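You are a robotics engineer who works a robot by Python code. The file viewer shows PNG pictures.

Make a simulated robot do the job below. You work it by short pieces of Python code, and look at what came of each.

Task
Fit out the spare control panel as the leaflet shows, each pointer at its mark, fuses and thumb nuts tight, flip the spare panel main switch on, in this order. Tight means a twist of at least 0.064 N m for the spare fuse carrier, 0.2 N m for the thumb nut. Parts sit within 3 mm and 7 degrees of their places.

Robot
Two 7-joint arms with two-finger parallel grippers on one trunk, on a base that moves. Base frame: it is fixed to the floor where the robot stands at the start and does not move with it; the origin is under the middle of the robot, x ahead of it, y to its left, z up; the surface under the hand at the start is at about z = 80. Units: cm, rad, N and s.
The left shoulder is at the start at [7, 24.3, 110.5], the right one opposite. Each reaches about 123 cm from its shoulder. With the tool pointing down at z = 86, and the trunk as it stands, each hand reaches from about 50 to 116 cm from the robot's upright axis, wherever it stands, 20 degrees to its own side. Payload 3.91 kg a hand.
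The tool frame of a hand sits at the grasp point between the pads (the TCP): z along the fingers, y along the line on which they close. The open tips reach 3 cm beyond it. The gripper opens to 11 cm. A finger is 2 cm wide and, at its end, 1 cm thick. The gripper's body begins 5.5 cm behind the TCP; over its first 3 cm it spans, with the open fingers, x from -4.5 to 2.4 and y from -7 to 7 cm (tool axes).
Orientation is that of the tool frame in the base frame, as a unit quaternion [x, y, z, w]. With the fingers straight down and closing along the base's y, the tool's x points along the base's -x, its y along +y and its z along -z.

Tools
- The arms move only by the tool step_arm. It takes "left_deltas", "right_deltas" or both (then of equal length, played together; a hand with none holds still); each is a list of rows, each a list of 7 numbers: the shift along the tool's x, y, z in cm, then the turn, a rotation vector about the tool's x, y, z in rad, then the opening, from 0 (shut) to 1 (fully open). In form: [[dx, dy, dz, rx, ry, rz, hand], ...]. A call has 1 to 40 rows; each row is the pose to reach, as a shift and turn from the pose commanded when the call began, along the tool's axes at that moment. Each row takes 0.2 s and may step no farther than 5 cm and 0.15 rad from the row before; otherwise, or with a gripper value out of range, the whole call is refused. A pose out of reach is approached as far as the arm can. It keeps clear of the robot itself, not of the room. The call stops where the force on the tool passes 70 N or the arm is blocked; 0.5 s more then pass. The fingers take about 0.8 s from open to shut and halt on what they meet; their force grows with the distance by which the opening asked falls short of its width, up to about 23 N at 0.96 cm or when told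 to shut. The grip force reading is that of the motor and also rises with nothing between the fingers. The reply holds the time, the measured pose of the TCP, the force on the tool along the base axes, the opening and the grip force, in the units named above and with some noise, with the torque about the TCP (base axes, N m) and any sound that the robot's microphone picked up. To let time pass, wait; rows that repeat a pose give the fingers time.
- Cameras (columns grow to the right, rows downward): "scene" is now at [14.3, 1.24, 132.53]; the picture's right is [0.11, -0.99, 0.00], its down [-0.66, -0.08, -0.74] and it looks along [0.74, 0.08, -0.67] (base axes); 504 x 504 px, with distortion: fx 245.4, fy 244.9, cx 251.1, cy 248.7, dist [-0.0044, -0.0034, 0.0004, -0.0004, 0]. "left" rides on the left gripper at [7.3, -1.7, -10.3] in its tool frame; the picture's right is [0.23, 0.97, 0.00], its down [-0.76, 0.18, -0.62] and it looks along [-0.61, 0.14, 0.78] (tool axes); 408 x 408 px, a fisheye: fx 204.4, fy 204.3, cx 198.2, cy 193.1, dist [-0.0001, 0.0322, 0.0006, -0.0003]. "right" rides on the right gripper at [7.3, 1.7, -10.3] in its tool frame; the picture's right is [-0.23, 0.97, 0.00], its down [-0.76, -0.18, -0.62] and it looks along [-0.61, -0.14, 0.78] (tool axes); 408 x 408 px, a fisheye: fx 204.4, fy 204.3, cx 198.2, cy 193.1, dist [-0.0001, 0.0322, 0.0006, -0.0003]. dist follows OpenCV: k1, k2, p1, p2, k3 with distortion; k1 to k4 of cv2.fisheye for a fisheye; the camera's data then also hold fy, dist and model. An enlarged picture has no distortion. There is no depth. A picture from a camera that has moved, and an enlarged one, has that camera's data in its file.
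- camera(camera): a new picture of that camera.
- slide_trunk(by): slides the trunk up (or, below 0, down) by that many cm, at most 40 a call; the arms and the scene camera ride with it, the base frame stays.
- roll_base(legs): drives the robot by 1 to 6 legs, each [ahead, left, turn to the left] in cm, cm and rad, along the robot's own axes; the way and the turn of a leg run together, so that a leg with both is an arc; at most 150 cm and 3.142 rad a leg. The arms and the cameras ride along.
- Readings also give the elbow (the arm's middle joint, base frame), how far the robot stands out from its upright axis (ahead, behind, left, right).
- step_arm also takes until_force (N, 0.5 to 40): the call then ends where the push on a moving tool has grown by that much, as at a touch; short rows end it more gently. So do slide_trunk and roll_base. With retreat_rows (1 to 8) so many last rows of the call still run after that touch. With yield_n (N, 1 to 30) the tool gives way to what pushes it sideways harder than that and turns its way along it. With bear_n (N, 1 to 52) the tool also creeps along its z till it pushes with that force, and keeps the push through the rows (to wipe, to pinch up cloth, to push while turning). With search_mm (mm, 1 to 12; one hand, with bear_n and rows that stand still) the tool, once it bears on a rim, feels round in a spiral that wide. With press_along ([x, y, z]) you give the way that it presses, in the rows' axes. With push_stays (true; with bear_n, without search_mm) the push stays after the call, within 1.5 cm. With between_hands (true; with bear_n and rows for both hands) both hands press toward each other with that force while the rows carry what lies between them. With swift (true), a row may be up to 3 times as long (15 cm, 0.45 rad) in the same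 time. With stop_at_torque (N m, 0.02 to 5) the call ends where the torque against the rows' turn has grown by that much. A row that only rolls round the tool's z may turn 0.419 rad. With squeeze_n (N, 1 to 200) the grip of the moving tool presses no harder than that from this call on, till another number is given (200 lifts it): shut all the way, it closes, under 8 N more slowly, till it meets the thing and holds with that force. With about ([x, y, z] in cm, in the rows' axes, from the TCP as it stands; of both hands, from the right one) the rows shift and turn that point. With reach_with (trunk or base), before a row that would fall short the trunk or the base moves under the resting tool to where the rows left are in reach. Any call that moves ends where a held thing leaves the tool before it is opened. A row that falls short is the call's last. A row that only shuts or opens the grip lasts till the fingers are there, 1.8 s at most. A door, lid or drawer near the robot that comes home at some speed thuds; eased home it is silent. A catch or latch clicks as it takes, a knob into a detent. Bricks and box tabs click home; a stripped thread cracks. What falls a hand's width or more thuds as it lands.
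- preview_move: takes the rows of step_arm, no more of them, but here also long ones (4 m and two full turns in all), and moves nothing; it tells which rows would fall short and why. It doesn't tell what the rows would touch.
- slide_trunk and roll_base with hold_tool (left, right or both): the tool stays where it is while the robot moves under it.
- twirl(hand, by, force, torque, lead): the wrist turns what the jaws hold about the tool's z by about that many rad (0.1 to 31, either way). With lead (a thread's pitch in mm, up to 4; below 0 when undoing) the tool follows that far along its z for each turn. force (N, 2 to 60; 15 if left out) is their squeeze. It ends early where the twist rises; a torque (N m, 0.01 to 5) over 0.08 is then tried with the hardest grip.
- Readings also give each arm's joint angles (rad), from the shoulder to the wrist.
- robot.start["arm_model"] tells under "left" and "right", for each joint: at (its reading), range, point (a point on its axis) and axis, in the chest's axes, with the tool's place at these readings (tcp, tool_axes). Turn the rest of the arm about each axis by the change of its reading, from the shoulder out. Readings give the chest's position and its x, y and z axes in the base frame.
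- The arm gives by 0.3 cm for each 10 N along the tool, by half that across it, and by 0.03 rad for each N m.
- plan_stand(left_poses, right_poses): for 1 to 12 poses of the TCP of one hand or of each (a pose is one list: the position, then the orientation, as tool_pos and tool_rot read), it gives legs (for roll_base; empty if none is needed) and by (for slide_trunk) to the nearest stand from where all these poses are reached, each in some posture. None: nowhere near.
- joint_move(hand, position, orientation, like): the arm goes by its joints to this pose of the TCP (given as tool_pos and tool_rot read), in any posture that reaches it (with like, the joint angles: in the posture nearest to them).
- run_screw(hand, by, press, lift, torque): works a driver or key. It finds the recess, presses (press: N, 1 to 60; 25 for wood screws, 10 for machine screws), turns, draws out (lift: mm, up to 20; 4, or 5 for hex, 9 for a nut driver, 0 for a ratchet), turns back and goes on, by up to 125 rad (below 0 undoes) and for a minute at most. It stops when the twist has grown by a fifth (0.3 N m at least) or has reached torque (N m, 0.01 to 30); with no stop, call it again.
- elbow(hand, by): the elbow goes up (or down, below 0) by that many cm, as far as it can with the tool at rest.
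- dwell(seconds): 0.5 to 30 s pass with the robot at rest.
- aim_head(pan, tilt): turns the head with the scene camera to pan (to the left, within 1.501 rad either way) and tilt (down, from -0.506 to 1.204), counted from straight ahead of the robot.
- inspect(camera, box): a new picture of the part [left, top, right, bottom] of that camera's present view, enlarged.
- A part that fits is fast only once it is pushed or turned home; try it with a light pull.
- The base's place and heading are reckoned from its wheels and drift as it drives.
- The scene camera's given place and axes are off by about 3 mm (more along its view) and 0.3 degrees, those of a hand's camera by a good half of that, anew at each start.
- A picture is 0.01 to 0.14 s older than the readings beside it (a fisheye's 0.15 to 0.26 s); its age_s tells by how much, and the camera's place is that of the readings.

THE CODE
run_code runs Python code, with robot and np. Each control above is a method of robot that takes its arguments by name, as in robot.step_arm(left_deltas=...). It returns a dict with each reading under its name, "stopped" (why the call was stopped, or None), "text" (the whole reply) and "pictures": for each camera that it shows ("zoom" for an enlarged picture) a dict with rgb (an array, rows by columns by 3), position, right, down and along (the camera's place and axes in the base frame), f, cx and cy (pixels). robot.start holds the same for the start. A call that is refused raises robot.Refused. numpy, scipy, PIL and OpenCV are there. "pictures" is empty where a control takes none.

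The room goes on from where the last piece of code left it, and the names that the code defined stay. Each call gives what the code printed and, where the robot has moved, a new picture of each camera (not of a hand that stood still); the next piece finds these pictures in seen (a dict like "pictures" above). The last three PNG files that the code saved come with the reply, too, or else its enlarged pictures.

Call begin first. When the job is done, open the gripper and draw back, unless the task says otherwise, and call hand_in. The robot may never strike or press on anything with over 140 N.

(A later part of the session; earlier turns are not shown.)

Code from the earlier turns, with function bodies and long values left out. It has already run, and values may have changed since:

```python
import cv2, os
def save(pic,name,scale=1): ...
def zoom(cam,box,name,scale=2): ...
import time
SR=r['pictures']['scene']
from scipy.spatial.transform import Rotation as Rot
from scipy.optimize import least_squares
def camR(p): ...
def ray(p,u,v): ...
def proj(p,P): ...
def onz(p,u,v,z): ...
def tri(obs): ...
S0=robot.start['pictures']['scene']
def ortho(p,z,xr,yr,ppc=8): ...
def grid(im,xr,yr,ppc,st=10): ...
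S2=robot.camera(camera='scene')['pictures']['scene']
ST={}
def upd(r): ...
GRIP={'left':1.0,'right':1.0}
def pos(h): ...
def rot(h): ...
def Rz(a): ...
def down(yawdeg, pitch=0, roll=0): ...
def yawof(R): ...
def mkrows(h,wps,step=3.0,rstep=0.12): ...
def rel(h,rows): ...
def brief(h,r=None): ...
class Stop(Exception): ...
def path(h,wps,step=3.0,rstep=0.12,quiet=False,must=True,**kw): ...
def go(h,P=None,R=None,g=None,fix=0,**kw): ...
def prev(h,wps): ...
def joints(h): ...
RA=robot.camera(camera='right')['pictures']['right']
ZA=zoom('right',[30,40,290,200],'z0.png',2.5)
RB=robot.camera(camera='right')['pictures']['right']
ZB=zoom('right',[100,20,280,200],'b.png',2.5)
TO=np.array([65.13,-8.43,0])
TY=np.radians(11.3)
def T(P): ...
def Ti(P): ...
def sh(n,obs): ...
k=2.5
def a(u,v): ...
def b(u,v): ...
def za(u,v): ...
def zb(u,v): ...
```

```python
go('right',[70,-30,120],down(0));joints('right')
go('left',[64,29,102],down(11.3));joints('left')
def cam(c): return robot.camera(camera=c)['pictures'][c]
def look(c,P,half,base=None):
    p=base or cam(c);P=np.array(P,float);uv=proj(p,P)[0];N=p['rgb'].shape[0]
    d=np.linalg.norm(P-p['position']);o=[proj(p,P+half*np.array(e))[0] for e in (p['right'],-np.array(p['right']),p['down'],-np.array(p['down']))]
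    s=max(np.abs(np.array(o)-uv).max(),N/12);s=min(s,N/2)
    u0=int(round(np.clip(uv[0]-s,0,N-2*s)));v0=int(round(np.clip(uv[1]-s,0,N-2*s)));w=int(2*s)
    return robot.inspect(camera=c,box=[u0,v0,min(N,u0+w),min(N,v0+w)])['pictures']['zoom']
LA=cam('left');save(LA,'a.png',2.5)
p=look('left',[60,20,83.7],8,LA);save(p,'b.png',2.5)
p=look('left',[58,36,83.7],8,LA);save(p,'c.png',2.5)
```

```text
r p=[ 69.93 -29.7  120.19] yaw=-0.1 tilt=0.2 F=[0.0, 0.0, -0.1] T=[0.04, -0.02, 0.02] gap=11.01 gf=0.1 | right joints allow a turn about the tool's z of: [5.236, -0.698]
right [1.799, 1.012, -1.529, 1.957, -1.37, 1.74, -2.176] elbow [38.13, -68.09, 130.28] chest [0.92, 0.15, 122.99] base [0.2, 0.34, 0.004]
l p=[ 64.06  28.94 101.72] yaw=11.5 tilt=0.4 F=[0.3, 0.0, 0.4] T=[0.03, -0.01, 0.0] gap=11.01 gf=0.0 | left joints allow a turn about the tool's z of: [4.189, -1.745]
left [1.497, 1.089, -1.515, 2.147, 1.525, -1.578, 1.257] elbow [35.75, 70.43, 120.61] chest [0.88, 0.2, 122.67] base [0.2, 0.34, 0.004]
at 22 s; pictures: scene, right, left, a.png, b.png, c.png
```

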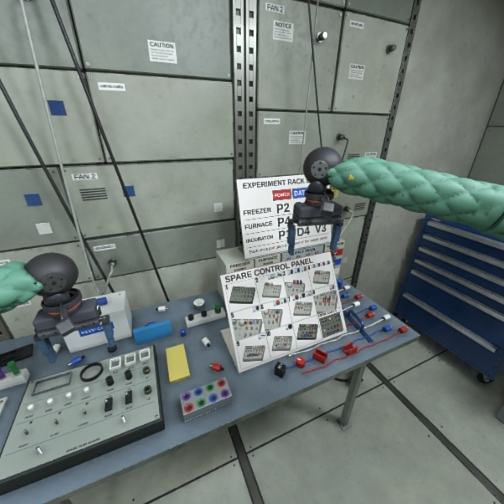

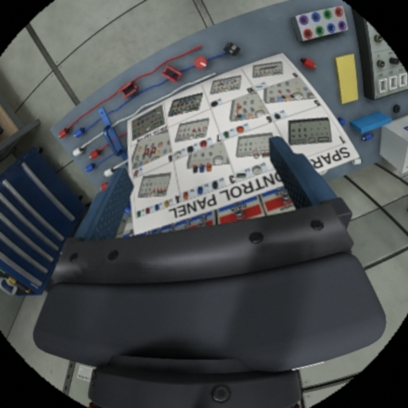

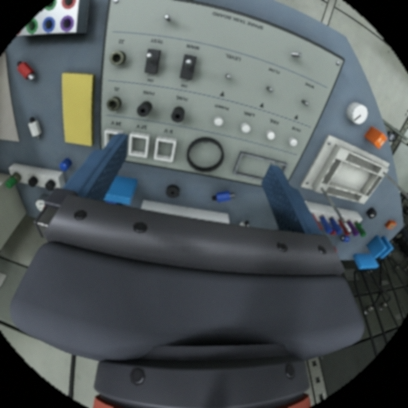

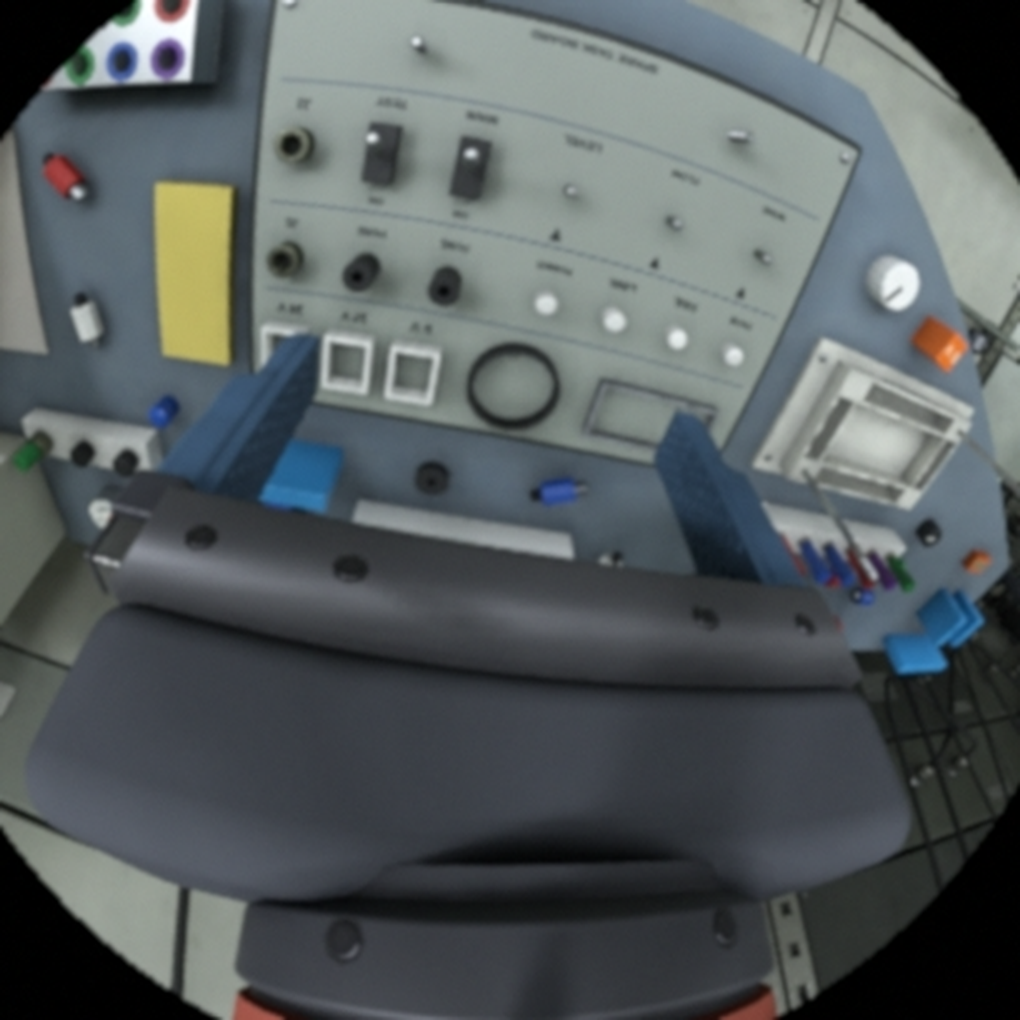

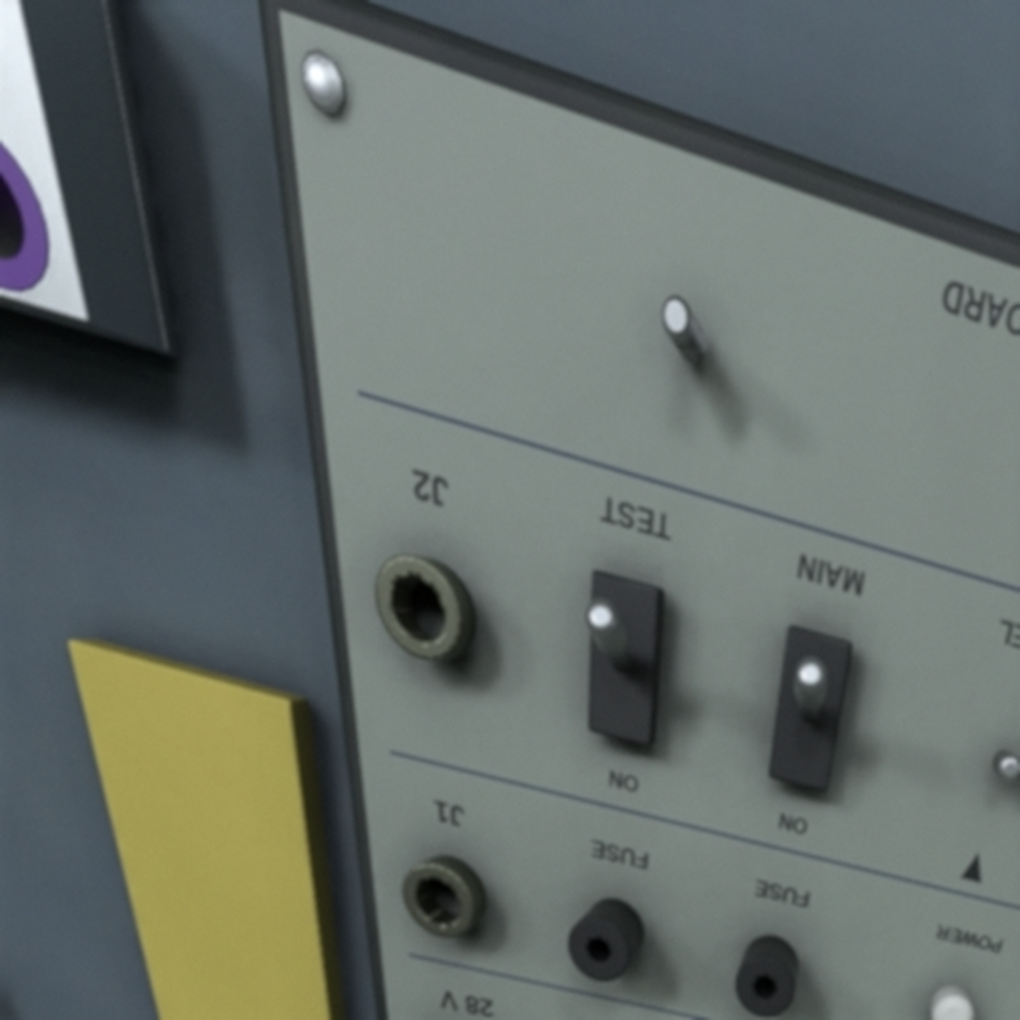

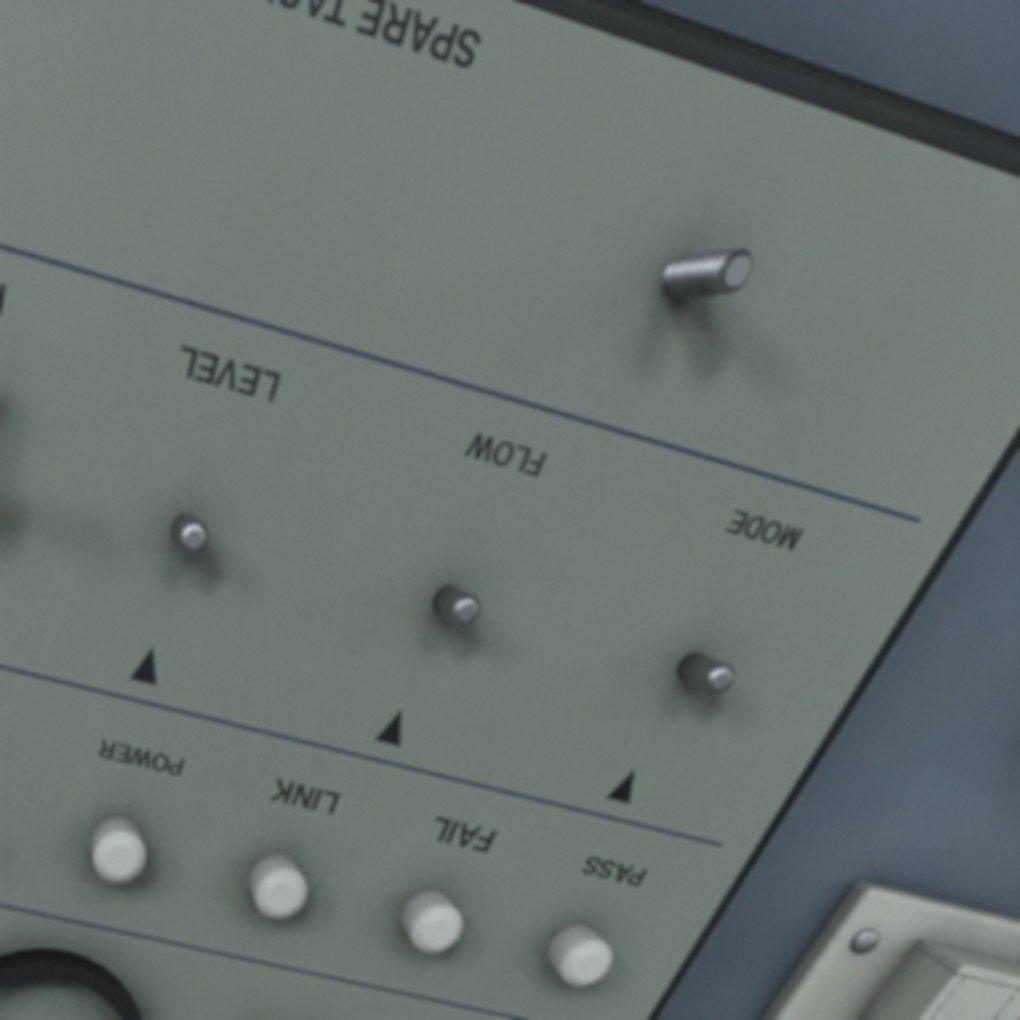

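```python
def patch(p,C,yaw,hu,hv,ppc,border=0):
    # top view on the level plane through C; up = +u, left = +v
    us=(np.arange(int(round(2*hu*ppc)))-(int(round(2*hu*ppc))-1)/2)/-ppc;vs=(np.arange(int(round(2*hv*ppc)))-(int(round(2*hv*ppc))-1)/2)/-ppc
    V,U=np.meshgrid(vs,us);Q=np.c_[U.ravel(),V.ravel(),np.zeros(U.size)]@Rz(yaw).T+np.array(C,float)
    uv=proj(p,Q).astype(np.float32)
    im=cv2.remap(p['rgb'],uv[:,0].reshape(U.shape),uv[:,1].reshape(U.shape),cv2.INTER_CUBIC)
    N=p['rgb'].shape[0];ok=((uv>0)&(uv<N-1)).all(1).reshape(U.shape)&(((Q-p['position'])@p['along'])>0).reshape(U.shape)
    im[~ok]=0
    return im,ok
t0=time.time()
PC=np.array([63.3,31.0,83.5]);mos=np.zeros((int(32*30),int(40*30),3),np.uint8)
for du in(-8,0,8):
    for dv in(-12,0,12):
        p=look('left',PC+Rz(TY)@[du,dv,0],8,LA);im,ok=patch(p,PC,TY,16,20,30)
        uu=(np.arange(960)-479.5)/-30;vv=(np.arange(1200)-599.5)/-30
        m=ok&((mos.sum(2)==0)|((np.abs(uu-du)[:,None]<=4)&(np.abs(vv-dv)[None]<=6)));mos[m]=im[m]
print(time.time()-t0)
save(grid(mos,(-16,16),(-20,20),30,4),'a.png')
```

```text
17.73387336730957
at 22 s; pictures: a.png
```

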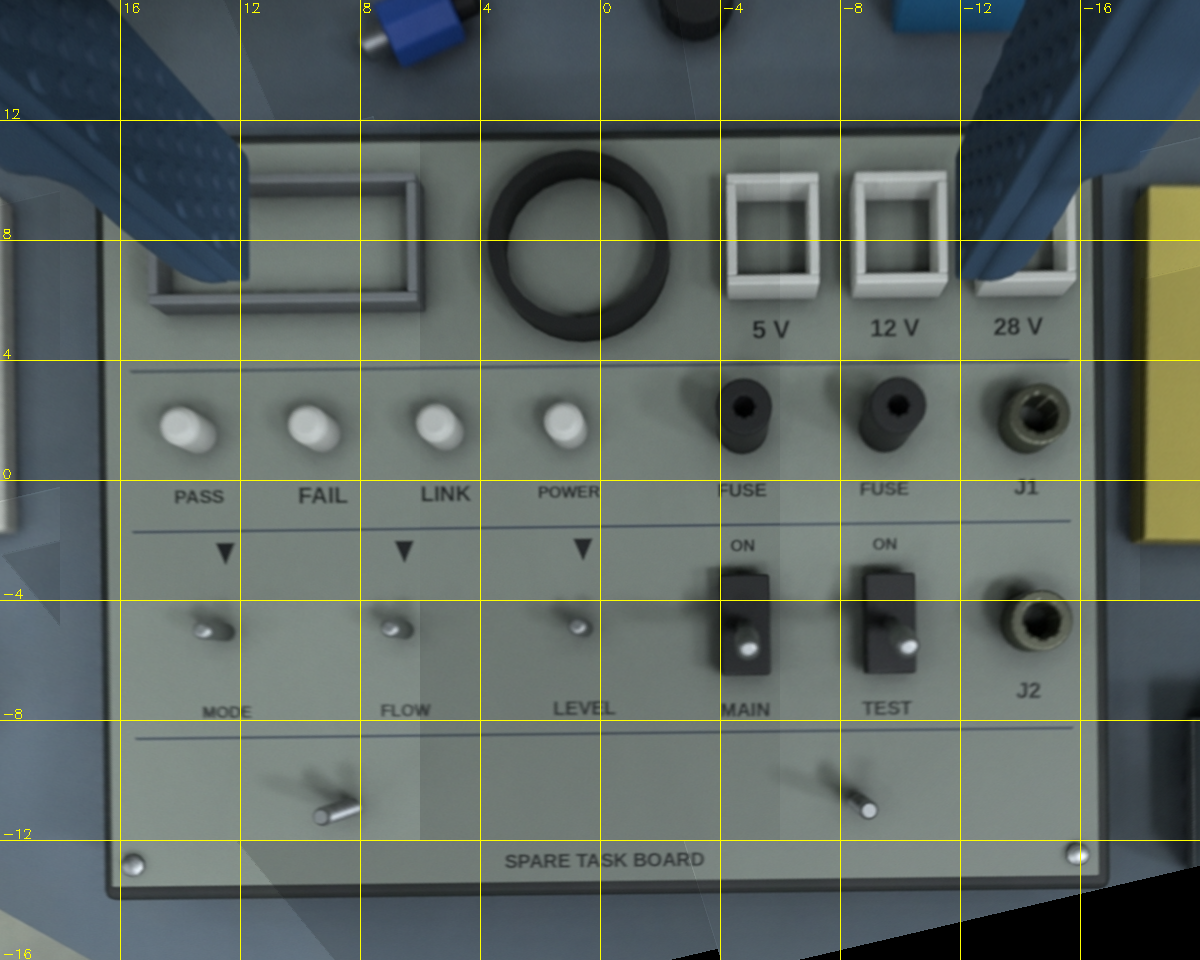

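```python
LMuv={'MODE':(-7.73,12.45),'FLOW':(-7.68,6.5),'LEVEL':(-7.6,0.5),'MAIN':(-7.65,-4.85),'TEST':(-7.6,-9.6),'J2':(-7.0,-14.3),'PASS':(-0.55,13.35),'FAIL':(-0.5,9.25),'LINK':(-0.45,5.15),'POWER':(-0.4,1.05),'FUSE1':(-0.35,-4.75),'FUSE2':(-0.3,-9.5),'J1':(-0.25,-14.25),'5V':(5,-5.7),'12V':(5.1,-9.8),'28V':(5.1,-13.9),'SPARE':(-12.7,2.1),'BOARD':(-12.65,-2.3)}
def hp(im):
    g=cv2.cvtColor(im,cv2.COLOR_RGB2GRAY).astype(np.float32);return cv2.GaussianBlur(g,(0,0),0.8)-cv2.GaussianBlur(g,(0,0),5)
LM={};TPL={};H=hp(mos)
for n,(u,v) in LMuv.items():
    r0=int(round(479.5-u*30-13.5));c0=int(round(599.5-v*30-34.5));TPL[n]=H[r0:r0+28,c0:c0+70].copy()
    LM[n]=PC+Rz(TY)@[(479.5-(r0+13.5))/30,(599.5-(c0+34.5))/30,0]
CAL={c:np.zeros(6) for c in('left','right','scene')}
def fixp(p,c,x=None):
    x=CAL[c] if x is None else x
    if 'raw' in p: p=p['raw']
    R=camR(p);U,_,Vt=np.linalg.svd(R);R=U@Vt;q=dict(p);q['raw']=p;q['cam']=c
    q['position']=np.array(p['position'])+R@x[:3];R=R@Rot.from_rotvec(x[3:]).as_matrix()
    q['right'],q['down'],q['along']=R.T;return q
def findlm(p,n,P=None,s=0.9,yaw=None):
    P=LM[n] if P is None else P;yaw=LMYAW if yaw is None else yaw
    m=int(round(s*30));im,ok=patch(p,P,yaw,(28+2*m)/60,(70+2*m)/60,30)
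    if ok.mean()<0.6: return None
    c=cv2.matchTemplate(hp(im),TPL[n],cv2.TM_CCOEFF_NORMED);i,j=np.unravel_index(c.argmax(),c.shape)
    if c[i,j]<0.8 or i in(0,c.shape[0]-1) or j in(0,c.shape[1]-1) or not ok[i:i+28,j:j+70].all(): return None
    di=0.5*(c[i-1,j]-c[i+1,j])/(c[i-1,j]-2*c[i,j]+c[i+1,j]);dj=0.5*(c[i,j-1]-c[i,j+1])/(c[i,j-1]-2*c[i,j]+c[i,j+1])
    Q=P+Rz(yaw)@[-(i+di-m)/30,-(j+dj-m)/30,0]
    return proj(p,Q)[0],Q,c[i,j]
LMYAW=TY
DATA=[]
def calviews(h,poses):
    for (du,dv,z,yw,pt,rl) in poses:
        P=PC+Rz(TY)@[du,dv,0];P[2]=z
        go(h,P,down(yw,pt,rl),step=3,rstep=0.14,quiet=True);upd(robot.dwell(seconds=0.5));base=cam(h);tot=0
        for cu,cv in((-5,7),(-4,-7)):
            p=look(h,PC+Rz(TY)@[cu,cv,0],7.5,base);DATA.append((h,p,len(DATA)//2,pos(h),rot(h)))
            tot+=sum(findlm(fixp(p,h),n) is not None for n in LM)
        print(yw,pt,rl,'found',tot,ST[h+'_joint angles'])
t0=time.time()
calviews('left',[(-2,0,96,11,0,0),(-4,2,97,60,0,0),(-4,2,96,100,0,0),(-2,0,99,11,15,0),(-2,0,97,11,-15,15),(-4,0,96,-40,0,-12),(-4,-2,96,-85,0,0),(-7,0,97,-135,0,0),(-7,0,96,-175,0,0)])
print(time.time()-t0)
```

```text
11 0 0 found 14 [1.417, 1.138, -1.545, 2.189, 1.449, -1.517, 1.244]
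60 0 0 found 15 [1.396, 1.204, -1.522, 2.244, 1.442, -1.508, 2.087]
100 0 0 found 15 [1.391, 1.194, -1.527, 2.236, 1.438, -1.515, 2.787]
11 15 0 found 18 [1.436, 1.185, -1.548, 2.306, 1.208, -1.459, 1.335]
11 -15 15 found 11 [1.356, 1.183, -1.484, 2.082, 1.791, -1.396, 1.082]
-40 0 -12 found 11 [1.419, 1.119, -1.6, 2.286, 1.22, -1.59, 0.49]
-85 0 0 found 14 [1.417, 1.114, -1.587, 2.222, 1.415, -1.492, -0.368]
-135 0 0 found 13 [1.436, 1.182, -1.597, 2.297, 1.426, -1.487, -1.236]
-175 0 0 found 13 [1.436, 1.176, -1.623, 2.293, 1.41, -1.471, -1.927]
65.87003254890442
at 41 s; pictures: scene, left, 096_zoom.png, 100_zoom.png, 101_zoom.png
```

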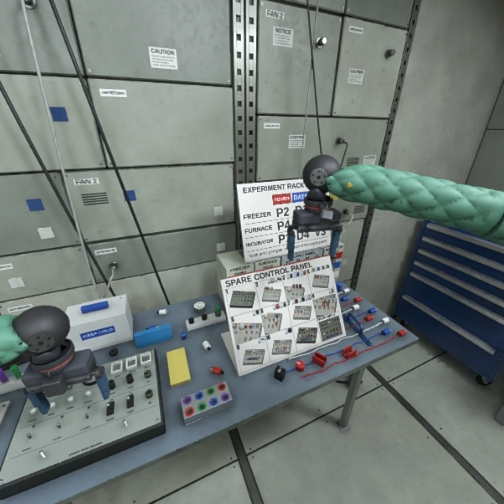

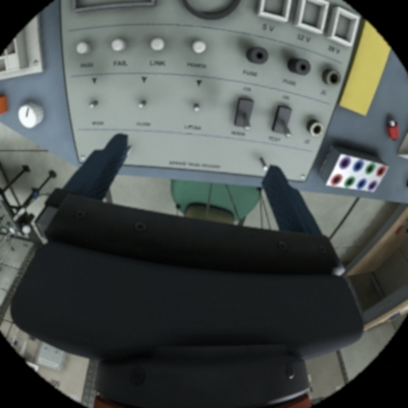

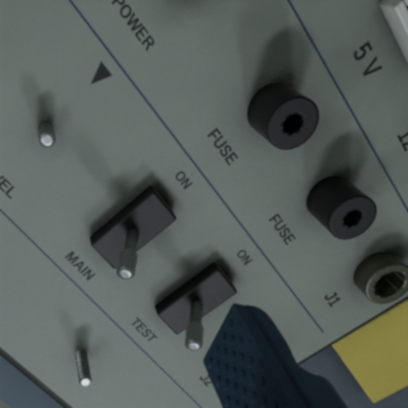

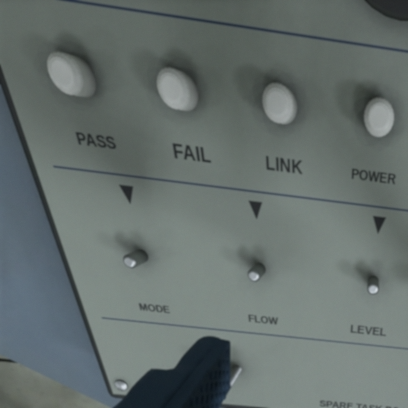

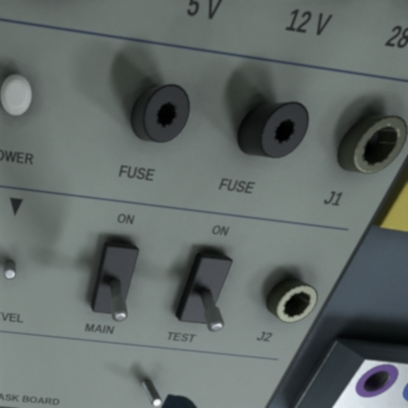

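```python
def bundle(DATA,cams,fitlm=True):
    global LM
    obs=[]
    for d in DATA:
        c,p=d[0],d[1]
        for n in LM:
            f=findlm(fixp(p,c),n)
            if f is not None: obs.append((c,p,n,f[0],d[2]))
    names=list(LM)
    def unpack(x):
        cal={c:(x[6*cams.index(c):6*cams.index(c)+6] if c in cams else CAL[c]) for c in CAL};o=6*len(cams)
        lm={n:(np.r_[x[o+1+2*i:o+3+2*i],x[o]] if fitlm else LM[n]) for i,n in enumerate(names)}
        return cal,lm
    def res(x):
        cal,lm=unpack(x);out=[];cache={}
        for c,p,n,uv,_ in obs:
            if id(p) not in cache: cache[id(p)]=fixp(p,c,cal[c])
            q=cache[id(p)];out.append((proj(q,lm[n])[0]-uv)/q['f']*np.dot(lm[n]-q['position'],q['along']))
        return np.r_[np.ravel(out),np.concatenate([cal[c]*np.r_[[.03]*3,[2]*3] for c in cams])]
    x0=np.r_[np.concatenate([CAL[c] for c in cams]),([LM[names[0]][2],*np.ravel([LM[n][:2] for n in names])] if fitlm else [])]
    s=least_squares(res,x0,loss='soft_l1',f_scale=0.03);cal,lm=unpack(s.x)
    e=res(s.x)[:2*len(obs)].reshape(-1,2);print('n',len(obs),'rms cm',np.sqrt((e**2).mean()),'z',lm[names[0]][2])
    for c in cams: print(c,cal[c][:3],np.degrees(cal[c][3:]));CAL[c]=cal[c].copy()
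    LM={n:lm[n].copy() for n in names}
    for k_ in sorted(set(o[4] for o in obs)):
        ii=[i for i,o in enumerate(obs) if o[4]==k_];print(k_,obs[ii[0]][0],len(ii),'mean',e[ii].mean(0),'sd',e[ii].std(0))
bundle(DATA,['left']);bundle(DATA,['left'])
save(np.zeros((8,8,3),np.uint8),'a.png')
```

```text
n 124 rms cm 0.0545921108128889 z 85.44098660301013
left [-0.104  0.194  0.238] [0.298 0.185 0.043]
0 left 14 mean [-0.026  0.019] sd [0.029 0.023]
1 left 15 mean [ 0.072 -0.001] sd [0.018 0.009]
2 left 15 mean [-0.087 -0.005] sd [0.021 0.038]
3 left 18 mean [ 0.009 -0.02 ] sd [0.022 0.015]
4 left 11 mean [-0.039  0.009] sd [0.046 0.043]
5 left 11 mean [0.071 0.099] sd [0.011 0.015]
6 left 14 mean [-0.061 -0.065] sd [0.026 0.034]
7 left 13 mean [-0.007 -0.007] sd [0.013 0.012]
8 left 13 mean [0.075 0.023] sd [0.018 0.012]
n 67 rms cm 0.052354885174632514 z 85.38054738949447
left [-0.055  0.211  0.139] [0.263 0.009 0.118]
0 left 8 mean [-0.024  0.024] sd [0.036 0.026]
1 left 7 mean [0.084 0.005] sd [0.02  0.011]
2 left 5 mean [-0.102  0.003] sd [0.02  0.051]
3 left 12 mean [ 0.001 -0.017] sd [0.014 0.011]
4 left 9 mean [-0.033  0.002] sd [0.042 0.036]
5 left 5 mean [0.077 0.094] sd [0.011 0.008]
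6 left 5 mean [-0.065 -0.06 ] sd [0.01  0.019]
7 left 9 mean [-0.012 -0.015] sd [0.017 0.016]
8 left 7 mean [0.081 0.019] sd [0.025 0.011]
at 41 s; pictures: a.png
```

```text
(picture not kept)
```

```python
go('left',[62,52,112],down(11),step=3,rstep=0.14)
upd(robot.aim_head(pan=0.5,tilt=0.85));upd(robot.dwell(seconds=0.5))
SB=cam('scene');ps=look('scene',PC,19,SB)
def show(ims,name,cols=None):
    cols=cols or len(ims);h=max(i.shape[0] for i in ims);w=max(i.shape[1] for i in ims);rows=(len(ims)+cols-1)//cols
    o=np.zeros((h*rows,w*cols,3),np.uint8)
    for k_,i in enumerate(ims): o[(k_//cols)*h:(k_//cols)*h+i.shape[0],(k_%cols)*w:(k_%cols)*w+i.shape[1]]=i
    save(o,name)
ims=[]
for z in(83.5,85.4):
    C=PC.copy();C[2]=z
    a_=patch(ps,C,TY,16,20,17)[0];b_=patch(DATA[1][1],C,TY,16,20,17)[0];c_=patch(DATA[17][1],C,TY,16,20,17)[0]
    ims.append(np.dstack([cv2.cvtColor(i,cv2.COLOR_RGB2GRAY) for i in(a_,b_,c_)]))
show(ims,'a.png');save(ps,'b.png',2)
```

```text
Traceback (most recent call last):
  File "code18", line 2, in <module>
    go('left',[62,52,112],down(11),step=3,rstep=0.14)
    ~~^^^^^^^^^^^^^^^^^^^^^^^^^^^^^^^^^^^^^^^^^^^^^^^
  File "code10", line 59, in go
    r=path(h,[(P,R,g)],**({**kw,'quiet':True} if fix else kw))
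  File "code10", line 50, in path
    r=upd(robot.step_arm(**{h+'_deltas':rel(h,ch)},**kw));GRIP[h]=ch[-1][2]
          ~~~~~~~~~~~~~~^^^^^^^^^^^^^^^^^^^^^^^^^^^^^^^^
Refused: row 1 steps farther than a row can; nothing moved
at 43 s; pictures: scene, left
```

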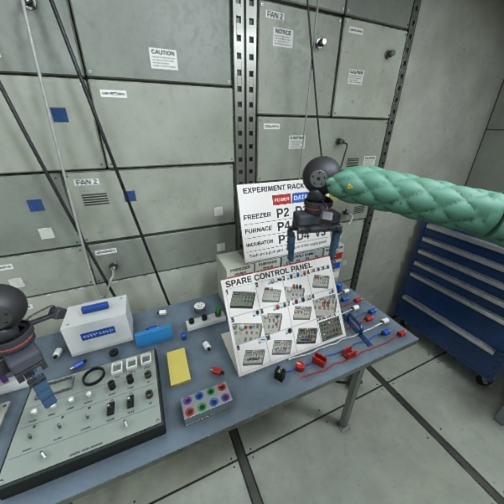

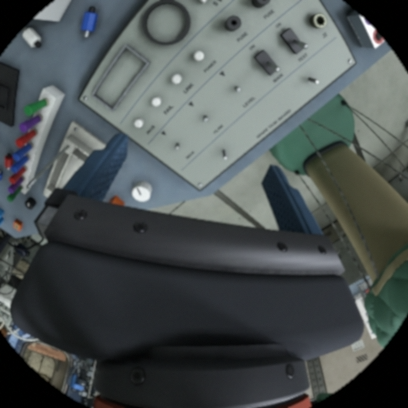

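```python
upd(robot.dwell(seconds=0.5));brief('left');joints('left')
def swingtwist(Rrel):
    q=Rot.from_matrix(Rrel).as_quat();tw=2*np.arctan2(q[2],q[3]);tw=(tw+np.pi)%(2*np.pi)-np.pi
    return Rot.from_matrix(Rrel@Rz(-tw)).as_rotvec(),tw
def mkrows(h,wps,step=3.0,rstep=0.12):
    rows=[];p,R,g=pos(h),rot(h),GRIP[h];j7=ST[h+'_joint angles'][6];sg=-1 if h=='left' else 1
    for w in wps:
        P=np.array(w[0],float) if w[0] is not None else p;Q=w[1] if len(w)>1 and w[1] is not None else R;G=w[2] if len(w)>2 and w[2] is not None else g
        sw,tw=swingtwist(R.T@Q)
        if abs(tw)>1.0 and abs(j7+sg*tw)>2.95:
            t2=tw-np.sign(tw)*2*np.pi
            if abs(j7+sg*t2)<abs(j7+sg*tw): tw=t2
        j7+=sg*tw
        n=max(1,int(np.ceil(max(np.linalg.norm(P-p)/step,np.hypot(np.linalg.norm(sw),tw)/rstep))))
        for i in range(1,n+1):
            t=i/n;rows.append((p+(P-p)*t,R@Rot.from_rotvec(sw*t).as_matrix()@Rz(tw*t),G))
        p,R,g=P,Q,G
    return rows
def path(h,wps,step=3.0,rstep=0.12,quiet=False,must=True,**kw):
    rows=mkrows(h,wps,step,rstep);bad=False
    while rows:
        k=len(rows) if len(rows)<=40 else min(40,(len(rows)+1)//2)
        ch=rows[:k];R0_=rot(h)
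        for i,(p,R,g) in enumerate(ch):
            if Rot.from_matrix(R0_.T@R).magnitude()>2.6: ch=ch[:i];break
        rows=rows[len(ch):]
        r=upd(robot.step_arm(**{h+'_deltas':rel(h,ch)},**kw));GRIP[h]=ch[-1][2]
        bad=bool(r['stopped']) or np.linalg.norm(pos(h)-ch[-1][0])>1.0 or Rot.from_matrix(rot(h).T@ch[-1][1]).magnitude()>0.06
        if bad: break
    if not quiet or bad: brief(h,r)
    if must and bad: raise Stop('move did not finish')
    return r
go('left',None,down(-120));go('left',[62,52,112],down(11))
upd(robot.aim_head(pan=0.5,tilt=0.85));upd(robot.dwell(seconds=0.5))
SB=cam('scene');ps=look('scene',PC,19,SB)
def show(ims,name,cols=None):
    cols=cols or len(ims);h=max(i.shape[0] for i in ims);w=max(i.shape[1] for i in ims);rows=(len(ims)+cols-1)//cols
    o=np.zeros((h*rows,w*cols,3),np.uint8)
    for k_,i in enumerate(ims): o[(k_//cols)*h:(k_//cols)*h+i.shape[0],(k_%cols)*w:(k_%cols)*w+i.shape[1]]=i
    save(o,name)
ims=[]
for z in(83.5,85.4):
    C=PC.copy();C[2]=z
    a_=patch(ps,C,TY,16,20,17)[0];b_=patch(DATA[1][1],C,TY,16,20,17)[0];c_=patch(DATA[17][1],C,TY,16,20,17)[0]
    ims.append(np.dstack([cv2.cvtColor(i,cv2.COLOR_RGB2GRAY) for i in(a_,b_,c_)]))
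show(ims,'a.png');save(ps,'b.png',2)
```

```text
l p=[ 57.96  36.38 100.74] yaw=132.4 tilt=0.4 F=[0.2, -0.3, -0.2] T=[0.01, -0.02, -0.02] gap=11.01 gf=0.1
left [1.497, 1.283, -1.585, 2.248, 1.492, -1.518, -3.004] elbow [25.58, 75.15, 122.62] chest [0.9, 0.13, 124.71] base [0.2, 0.34, 0.004]
l p=[ 57.95  36.36 100.7 ] yaw=-119.7 tilt=0.3 F=[-1.3, -0.4, 0.2] T=[0.04, 0.01, -0.03] gap=11.01 gf=0.1 | left joints allow a turn about the tool's z of: [1.745, -4.014]
l p=[ 61.96  52.09 112.2 ] yaw=10.9 tilt=0.2 F=[-1.0, 0.4, -0.8] T=[0.02, 0.0, -0.03] gap=11.01 gf=0.0 | left joints allow a turn about the tool's z of: [3.665, -2.094]
at 54 s; pictures: scene, left, a.png, b.png
```

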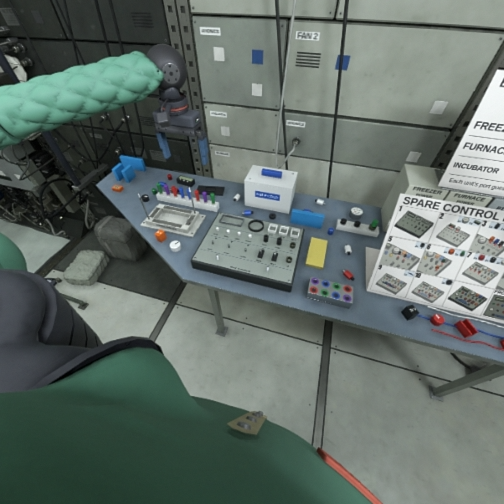

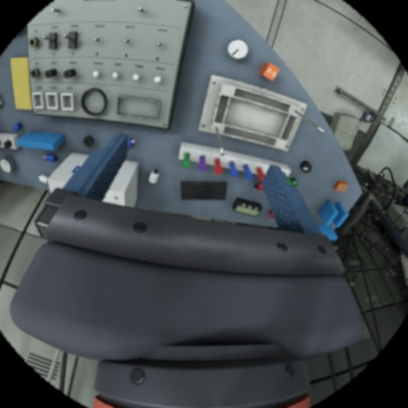

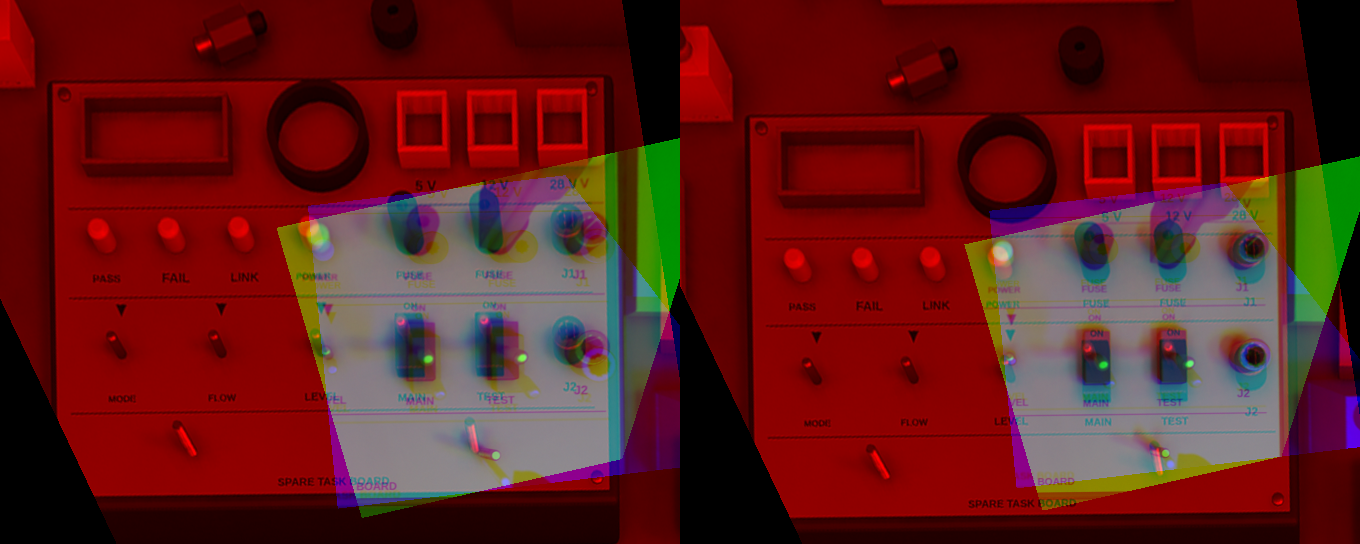

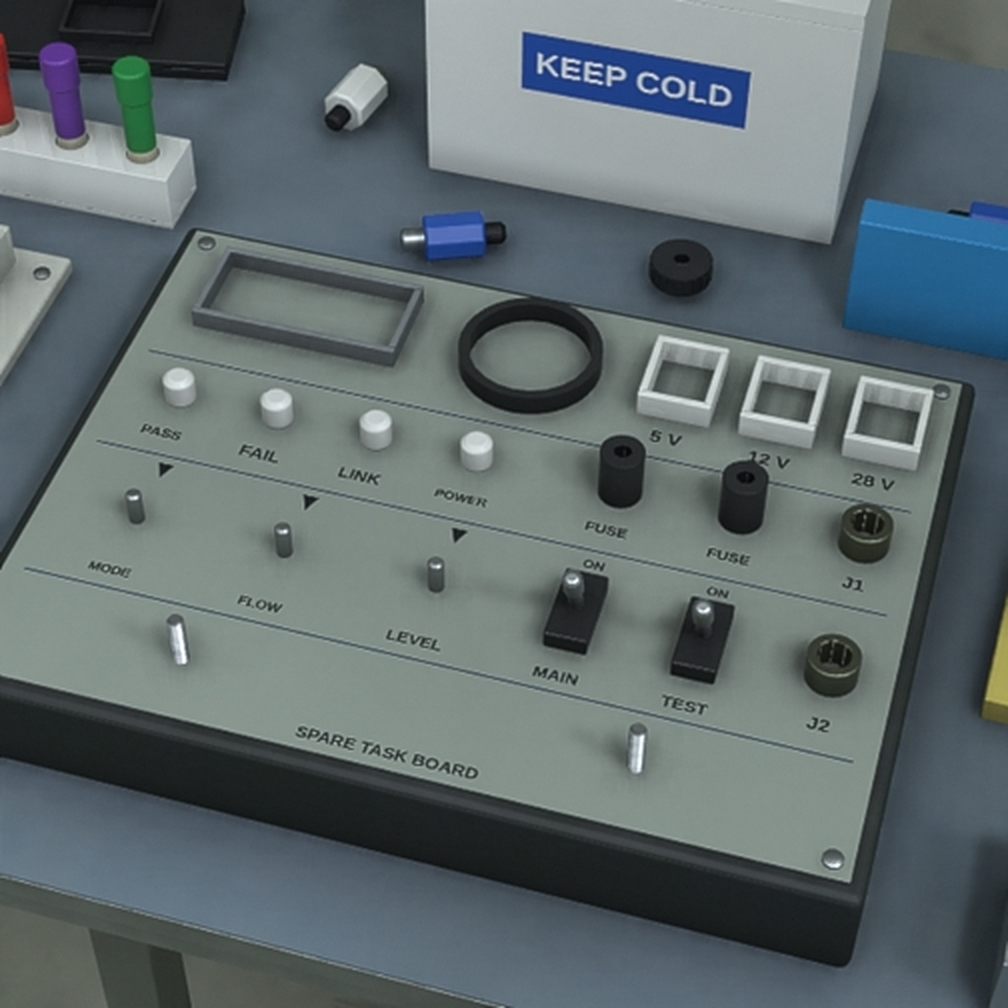

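```python
# restore the landmark guesses and widen the search
def resetLM(z=83.9):
    global LM
    for n,(u,v) in LMuv.items():
        r0=int(round(479.5-u*30-13.5));c0=int(round(599.5-v*30-34.5))
        P=PC+Rz(TY)@[(479.5-(r0+13.5))/30,(599.5-(c0+34.5))/30,0];o=np.array(LA['position']);LM[n]=o+(P-o)*(z-o[2])/(83.5-o[2])
resetLM();CAL['left']=np.zeros(6)
DATA.append(('scene',look('scene',PC+Rz(TY)@[-3,7,0],10,SB),100));DATA.append(('scene',look('scene',PC+Rz(TY)@[-3,-7,0],10,SB),100))
NV=[200]
def calviews(h,poses):
    for (du,dv,z,yw,pt,rl) in poses:
        P=PC+Rz(TY)@[du,dv,0];P[2]=z
        go(h,P,down(yw,pt,rl),step=3,rstep=0.13,quiet=True);upd(robot.dwell(seconds=0.5));base=cam(h);tot=0;NV[0]+=1
        for cu,cv in((-5,7),(-4,-7)):
            p=look(h,PC+Rz(TY)@[cu,cv,0],7.5,base);DATA.append((h,p,NV[0],pos(h),rot(h),ST[h+'_joint angles']))
            tot+=sum(findlm(fixp(p,h),n) is not None for n in LM)
        print(NV[0],yw,pt,rl,'found',tot,ST[h+'_joint angles'])
calviews('left',[(-6,14,106,11,0,0),(-6,0,106,11,0,0),(-6,-14,106,11,0,0),(-6,0,106,11,0,0),(-14,0,106,11,0,0),(2,0,104,11,0,0),(-6,0,92,11,0,0),(-6,0,106,11,0,0)])
bundle(DATA,['left','scene'])
save(np.zeros((8,8,3),np.uint8),'a.png')
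```

```text
201 11 0 0 found 17 [1.407, 1.44, -1.389, 2.272, 1.56, -1.602, 1.019]
202 11 0 0 found 14 [1.389, 1.169, -1.36, 2.295, 1.541, -1.648, 1.307]
203 11 0 0 found 13 [1.466, 0.876, -1.442, 2.225, 1.532, -1.649, 1.541]
204 11 0 0 found 14 [1.414, 1.176, -1.398, 2.293, 1.538, -1.628, 1.3]
205 11 0 0 found 11 [1.391, 1.227, -1.381, 2.456, 1.541, -1.628, 1.414]
206 11 0 0 found 17 [1.389, 1.112, -1.405, 2.117, 1.497, -1.611, 1.189]
207 11 0 0 found 9 [1.234, 1.155, -1.501, 2.244, 1.307, -1.466, 1.288]
208 11 0 0 found 14 [1.403, 1.171, -1.382, 2.293, 1.538, -1.637, 1.306]
n 258 rms cm 0.06132187632798638 z 84.80457025703544
left [-0.137  0.221 -0.346] [0.13  0.114 0.066]
scene [ 0.133 -0.372  0.238] [ 0.049  0.215 -0.122]
0 left 14 mean [-0.025  0.032] sd [0.014 0.021]
1 left 15 mean [ 0.147 -0.01 ] sd [0.017 0.01 ]
2 left 15 mean [-0.074 -0.038] sd [0.019 0.027]
3 left 18 mean [0.01  0.005] sd [0.019 0.023]
4 left 11 mean [-0.037  0.042] sd [0.042 0.029]
5 left 11 mean [0.102 0.027] sd [0.007 0.006]
6 left 14 mean [-0.015 -0.066] sd [0.011 0.01 ]
7 left 13 mean [-0.041 -0.008] sd [0.014 0.021]
8 left 13 mean [0.122 0.063] sd [0.01  0.006]
100 scene 25 mean [0. 0.] sd [0.009 0.007]
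201 left 17 mean [0.023 0.027] sd [0.016 0.015]
202 left 14 mean [-0.09   0.032] sd [0.015 0.007]
203 left 13 mean [0.064 0.011] sd [0.059 0.031]
204 left 14 mean [-0.054 -0.114] sd [0.007 0.005]
205 left 11 mean [ 0.006 -0.036] sd [0.018 0.033]
206 left 17 mean [ 0.11  -0.034] sd [0.016 0.011]
207 left 9 mean [-0.024 -0.094] sd [0.05  0.022]
208 left 14 mean [-0.026  0.028] sd [0.024 0.013]
at 69 s; pictures: scene, left, a.png
```

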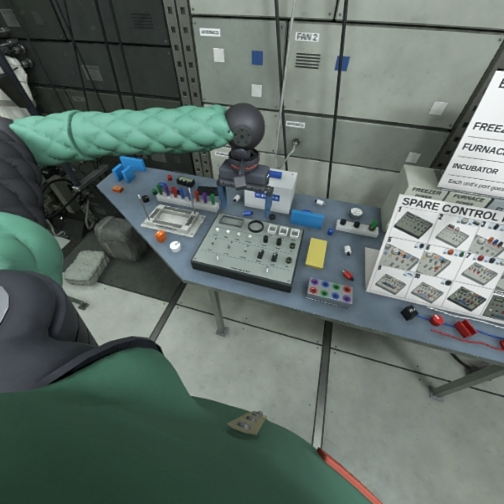

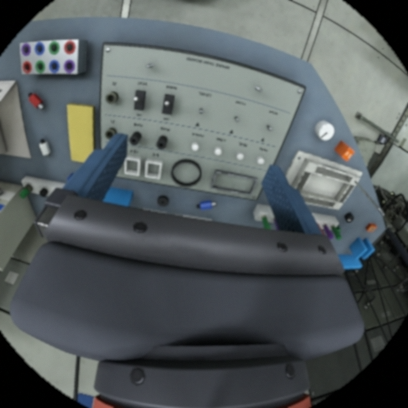

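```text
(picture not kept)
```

```python
def touch(h,dz,F=3,step=0.3,**kw):
    P=pos(h)+[0,0,-dz];rows=mkrows(h,[(P,None,None)],step)
    while rows:
        ch=rows[:40];rows=rows[40:]
        r=upd(robot.step_arm(**{h+'_deltas':rel(h,ch)},until_force=F,**kw))
        if r['stopped']: break
    brief(h,r);return r
P=PC+Rz(TY)@[-10.3,0,0];P[2]=92
go('left',P,down(12),0.0,fix=1)
P[2]=89;go('left',P,down(12),0.0)
r=touch('left',3.5,3,0.1)
r=upd(robot.dwell(seconds=1));brief('left',r)
sb=cam('scene');p=look('scene',pos('left'),6,sb);save(p,'a.png',2)
lb=cam('left');p=look('left',pos('left')+[0,0,-2],4,lb);save(p,'b.png',2);TOUCH=(p,pos('left'),rot('left'))
```

```text
l p=[53.07 29.04 92.08] yaw=11.8 tilt=0.0 F=[-0.1, 0.2, 0.5] T=[-0.04, 0.02, -0.02] gap=0.00 gf=17.5 | left joints allow a turn about the tool's z of: [4.363, -1.571]
l p=[53.37 28.96 89.06] yaw=12.4 tilt=0.1 F=[0.5, -0.1, 0.2] T=[-0.01, 0.02, 0.02] gap=0.00 gf=18.4 | left joints allow a turn about the tool's z of: [4.363, -1.571]
l p=[53.39 28.91 87.55] yaw=12.4 tilt=0.1 F=[0.0, 0.3, -0.1] T=[0.0, 0.01, 0.01] gap=0.00 gf=17.8 STOPPED: stopped in row 17 (left hand): the force on the tool changed by as much as was asked; the commanded pose now lies on the row's line, as far along as the tool got | left joints allow a turn about the tool's z of: [4.363, -1.571] / stopped in row 17 (left hand): the force on the tool changed by as much as was asked; the commanded pose now lies on the row's line, as far along as the tool got
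l p=[53.38 28.91 87.56] yaw=12.4 tilt=0.1 F=[-0.9, -0.1, -0.7] T=[-0.03, -0.02, -0.01] gap=0.00 gf=18.0
at 77 s; pictures: scene, left, a.png, b.png
```

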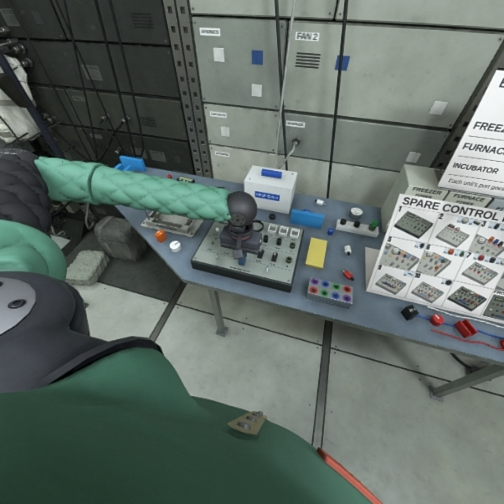

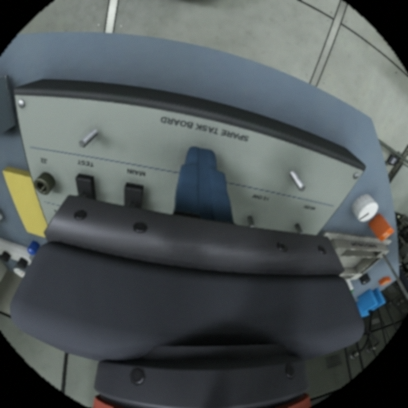

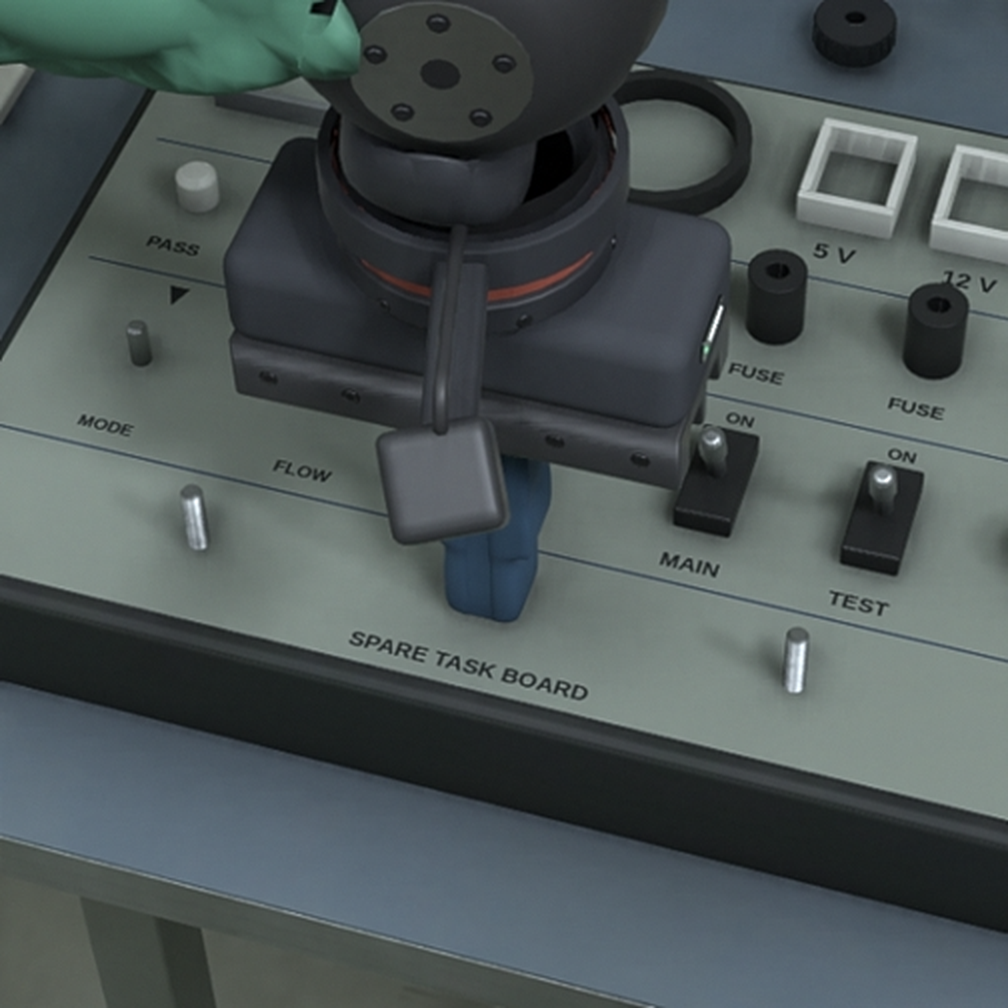

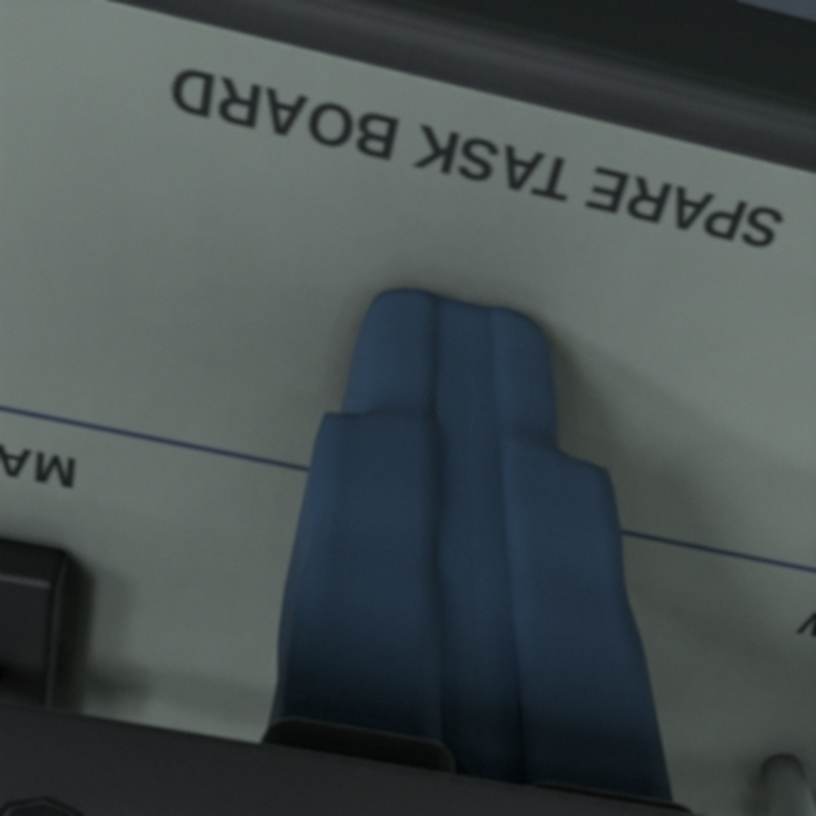

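```python
ZP=84.55;TS=30*(LA['position'][2]-83.5)/(LA['position'][2]-ZP)
def findlm(p,n,P=None,s=0.7,yaw=None,thr=0.8):
    P=LM[n] if P is None else P;yaw=LMYAW if yaw is None else yaw
    m=int(round(s*TS));im,ok=patch(p,P,yaw,(28+2*m)/2/TS,(70+2*m)/2/TS,TS)
    if ok.mean()<0.5: return None
    c=cv2.matchTemplate(hp(im),TPL[n],cv2.TM_CCOEFF_NORMED);i,j=np.unravel_index(c.argmax(),c.shape)
    if c[i,j]<thr or i in(0,c.shape[0]-1) or j in(0,c.shape[1]-1) or not ok[i:i+28,j:j+70].all(): return None
    di=0.5*(c[i-1,j]-c[i+1,j])/(c[i-1,j]-2*c[i,j]+c[i+1,j]);dj=0.5*(c[i,j-1]-c[i,j+1])/(c[i,j-1]-2*c[i,j]+c[i,j+1])
    Q=P+Rz(yaw)@[-(i+di-m)/TS,-(j+dj-m)/TS,0]
    return proj(p,Q)[0],Q,c[i,j]
def rows(h,rs,**kw):
    r=upd(robot.step_arm(**{h+'_deltas':[[float(x) for x in w] for w in rs]},**kw));GRIP[h]=rs[-1][6];return r
def roll(h,a,st=0.25):
    n=max(1,int(np.ceil(abs(a)/st)));return rows(h,[[0,0,0,0,0,a*i/n,GRIP[h]] for i in range(1,n+1)])
ROLL=[]
def rollcal(h,angs,tag):
    for a_ in angs:
        if a_: roll(h,a_)
        upd(robot.dwell(seconds=0.5));base=cam(h);P=pos(h)+rot(h)@[2.5,0,0];P[2]=ZP
        p=look(h,P,11,base);ROLL.append((h,p,tag,pos(h),rot(h),ST[h+'_joint angles']))
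        print(pos(h),'%.1f'%yawof(rot(h)),ST[h+'_joint angles'],[n for n in LM if findlm(fixp(p,h),n) is not None])
resetLM(ZP)
go('left',pos('left')+[0,0,4]);P=PC+Rz(TY)@[-5.5,3,0];P[2]=91.5;go('left',P,down(95))
P[2]=90;go('left',P,down(95))
rollcal('left',[0,0.7,0.7,0.7,0.7,0.7,0.7,0.7,0.5],300)
save(ROLL[-1][1],'a.png')
```

```text
l p=[53.35 29.13 91.55] yaw=12.4 tilt=0.2 F=[-0.4, 0.1, 0.2] T=[-0.05, -0.02, 0.02] gap=0.00 gf=17.8 | left joints allow a turn about the tool's z of: [4.363, -1.571]
l p=[57.26 32.72 91.32] yaw=94.8 tilt=0.2 F=[0.2, 0.5, 0.0] T=[0.0, 0.0, -0.01] gap=0.00 gf=18.2 | left joints allow a turn about the tool's z of: [5.585, -0.349]
l p=[57.38 32.82 90.14] yaw=94.9 tilt=0.2 F=[0.1, 1.0, 0.5] T=[0.03, 0.01, -0.01] gap=0.00 gf=17.9 | left joints allow a turn about the tool's z of: [5.585, -0.349]
[57.39 32.87 90.16] 94.9 [1.138, 1.203, -1.429, 2.229, 1.278, -1.454, 2.691] ['MAIN', 'TEST', 'FUSE1', 'FUSE2', '5V', '12V']
[57.31 32.99 90.08] 54.9 [1.168, 1.204, -1.464, 2.229, 1.279, -1.438, 1.995] ['MAIN', 'TEST', 'FUSE2', 'BOARD']
[57.48 32.79 90.19] 14.9 [1.216, 1.204, -1.51, 2.229, 1.297, -1.431, 1.299] ['BOARD']
[57.39 32.79 90.07] -25.5 [1.236, 1.203, -1.536, 2.227, 1.297, -1.422, 0.599] ['MODE']
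[57.35 32.75 90.13] -65.1 [1.25, 1.204, -1.56, 2.225, 1.293, -1.407, -0.093] ['MODE', 'PASS']
[57.48 32.9  90.12] -105.4 [1.304, 1.206, -1.609, 2.229, 1.309, -1.401, -0.791] ['MODE', 'PASS', 'FAIL']
[57.28 32.78 90.06] -145.8 [1.306, 1.203, -1.623, 2.225, 1.3, -1.389, -1.492] ['MODE', 'PASS', 'FAIL']
[57.26 32.77 90.1 ] 174.4 [1.342, 1.203, -1.662, 2.227, 1.307, -1.375, -2.183] ['5V', '12V', '28V']
[57.41 32.83 90.3 ] 145.4 [1.398, 1.204, -1.712, 2.232, 1.323, -1.365, -2.686] ['J2', 'FUSE1', 'FUSE2', 'J1', '5V']
at 94 s; pictures: scene, left, a.png
```

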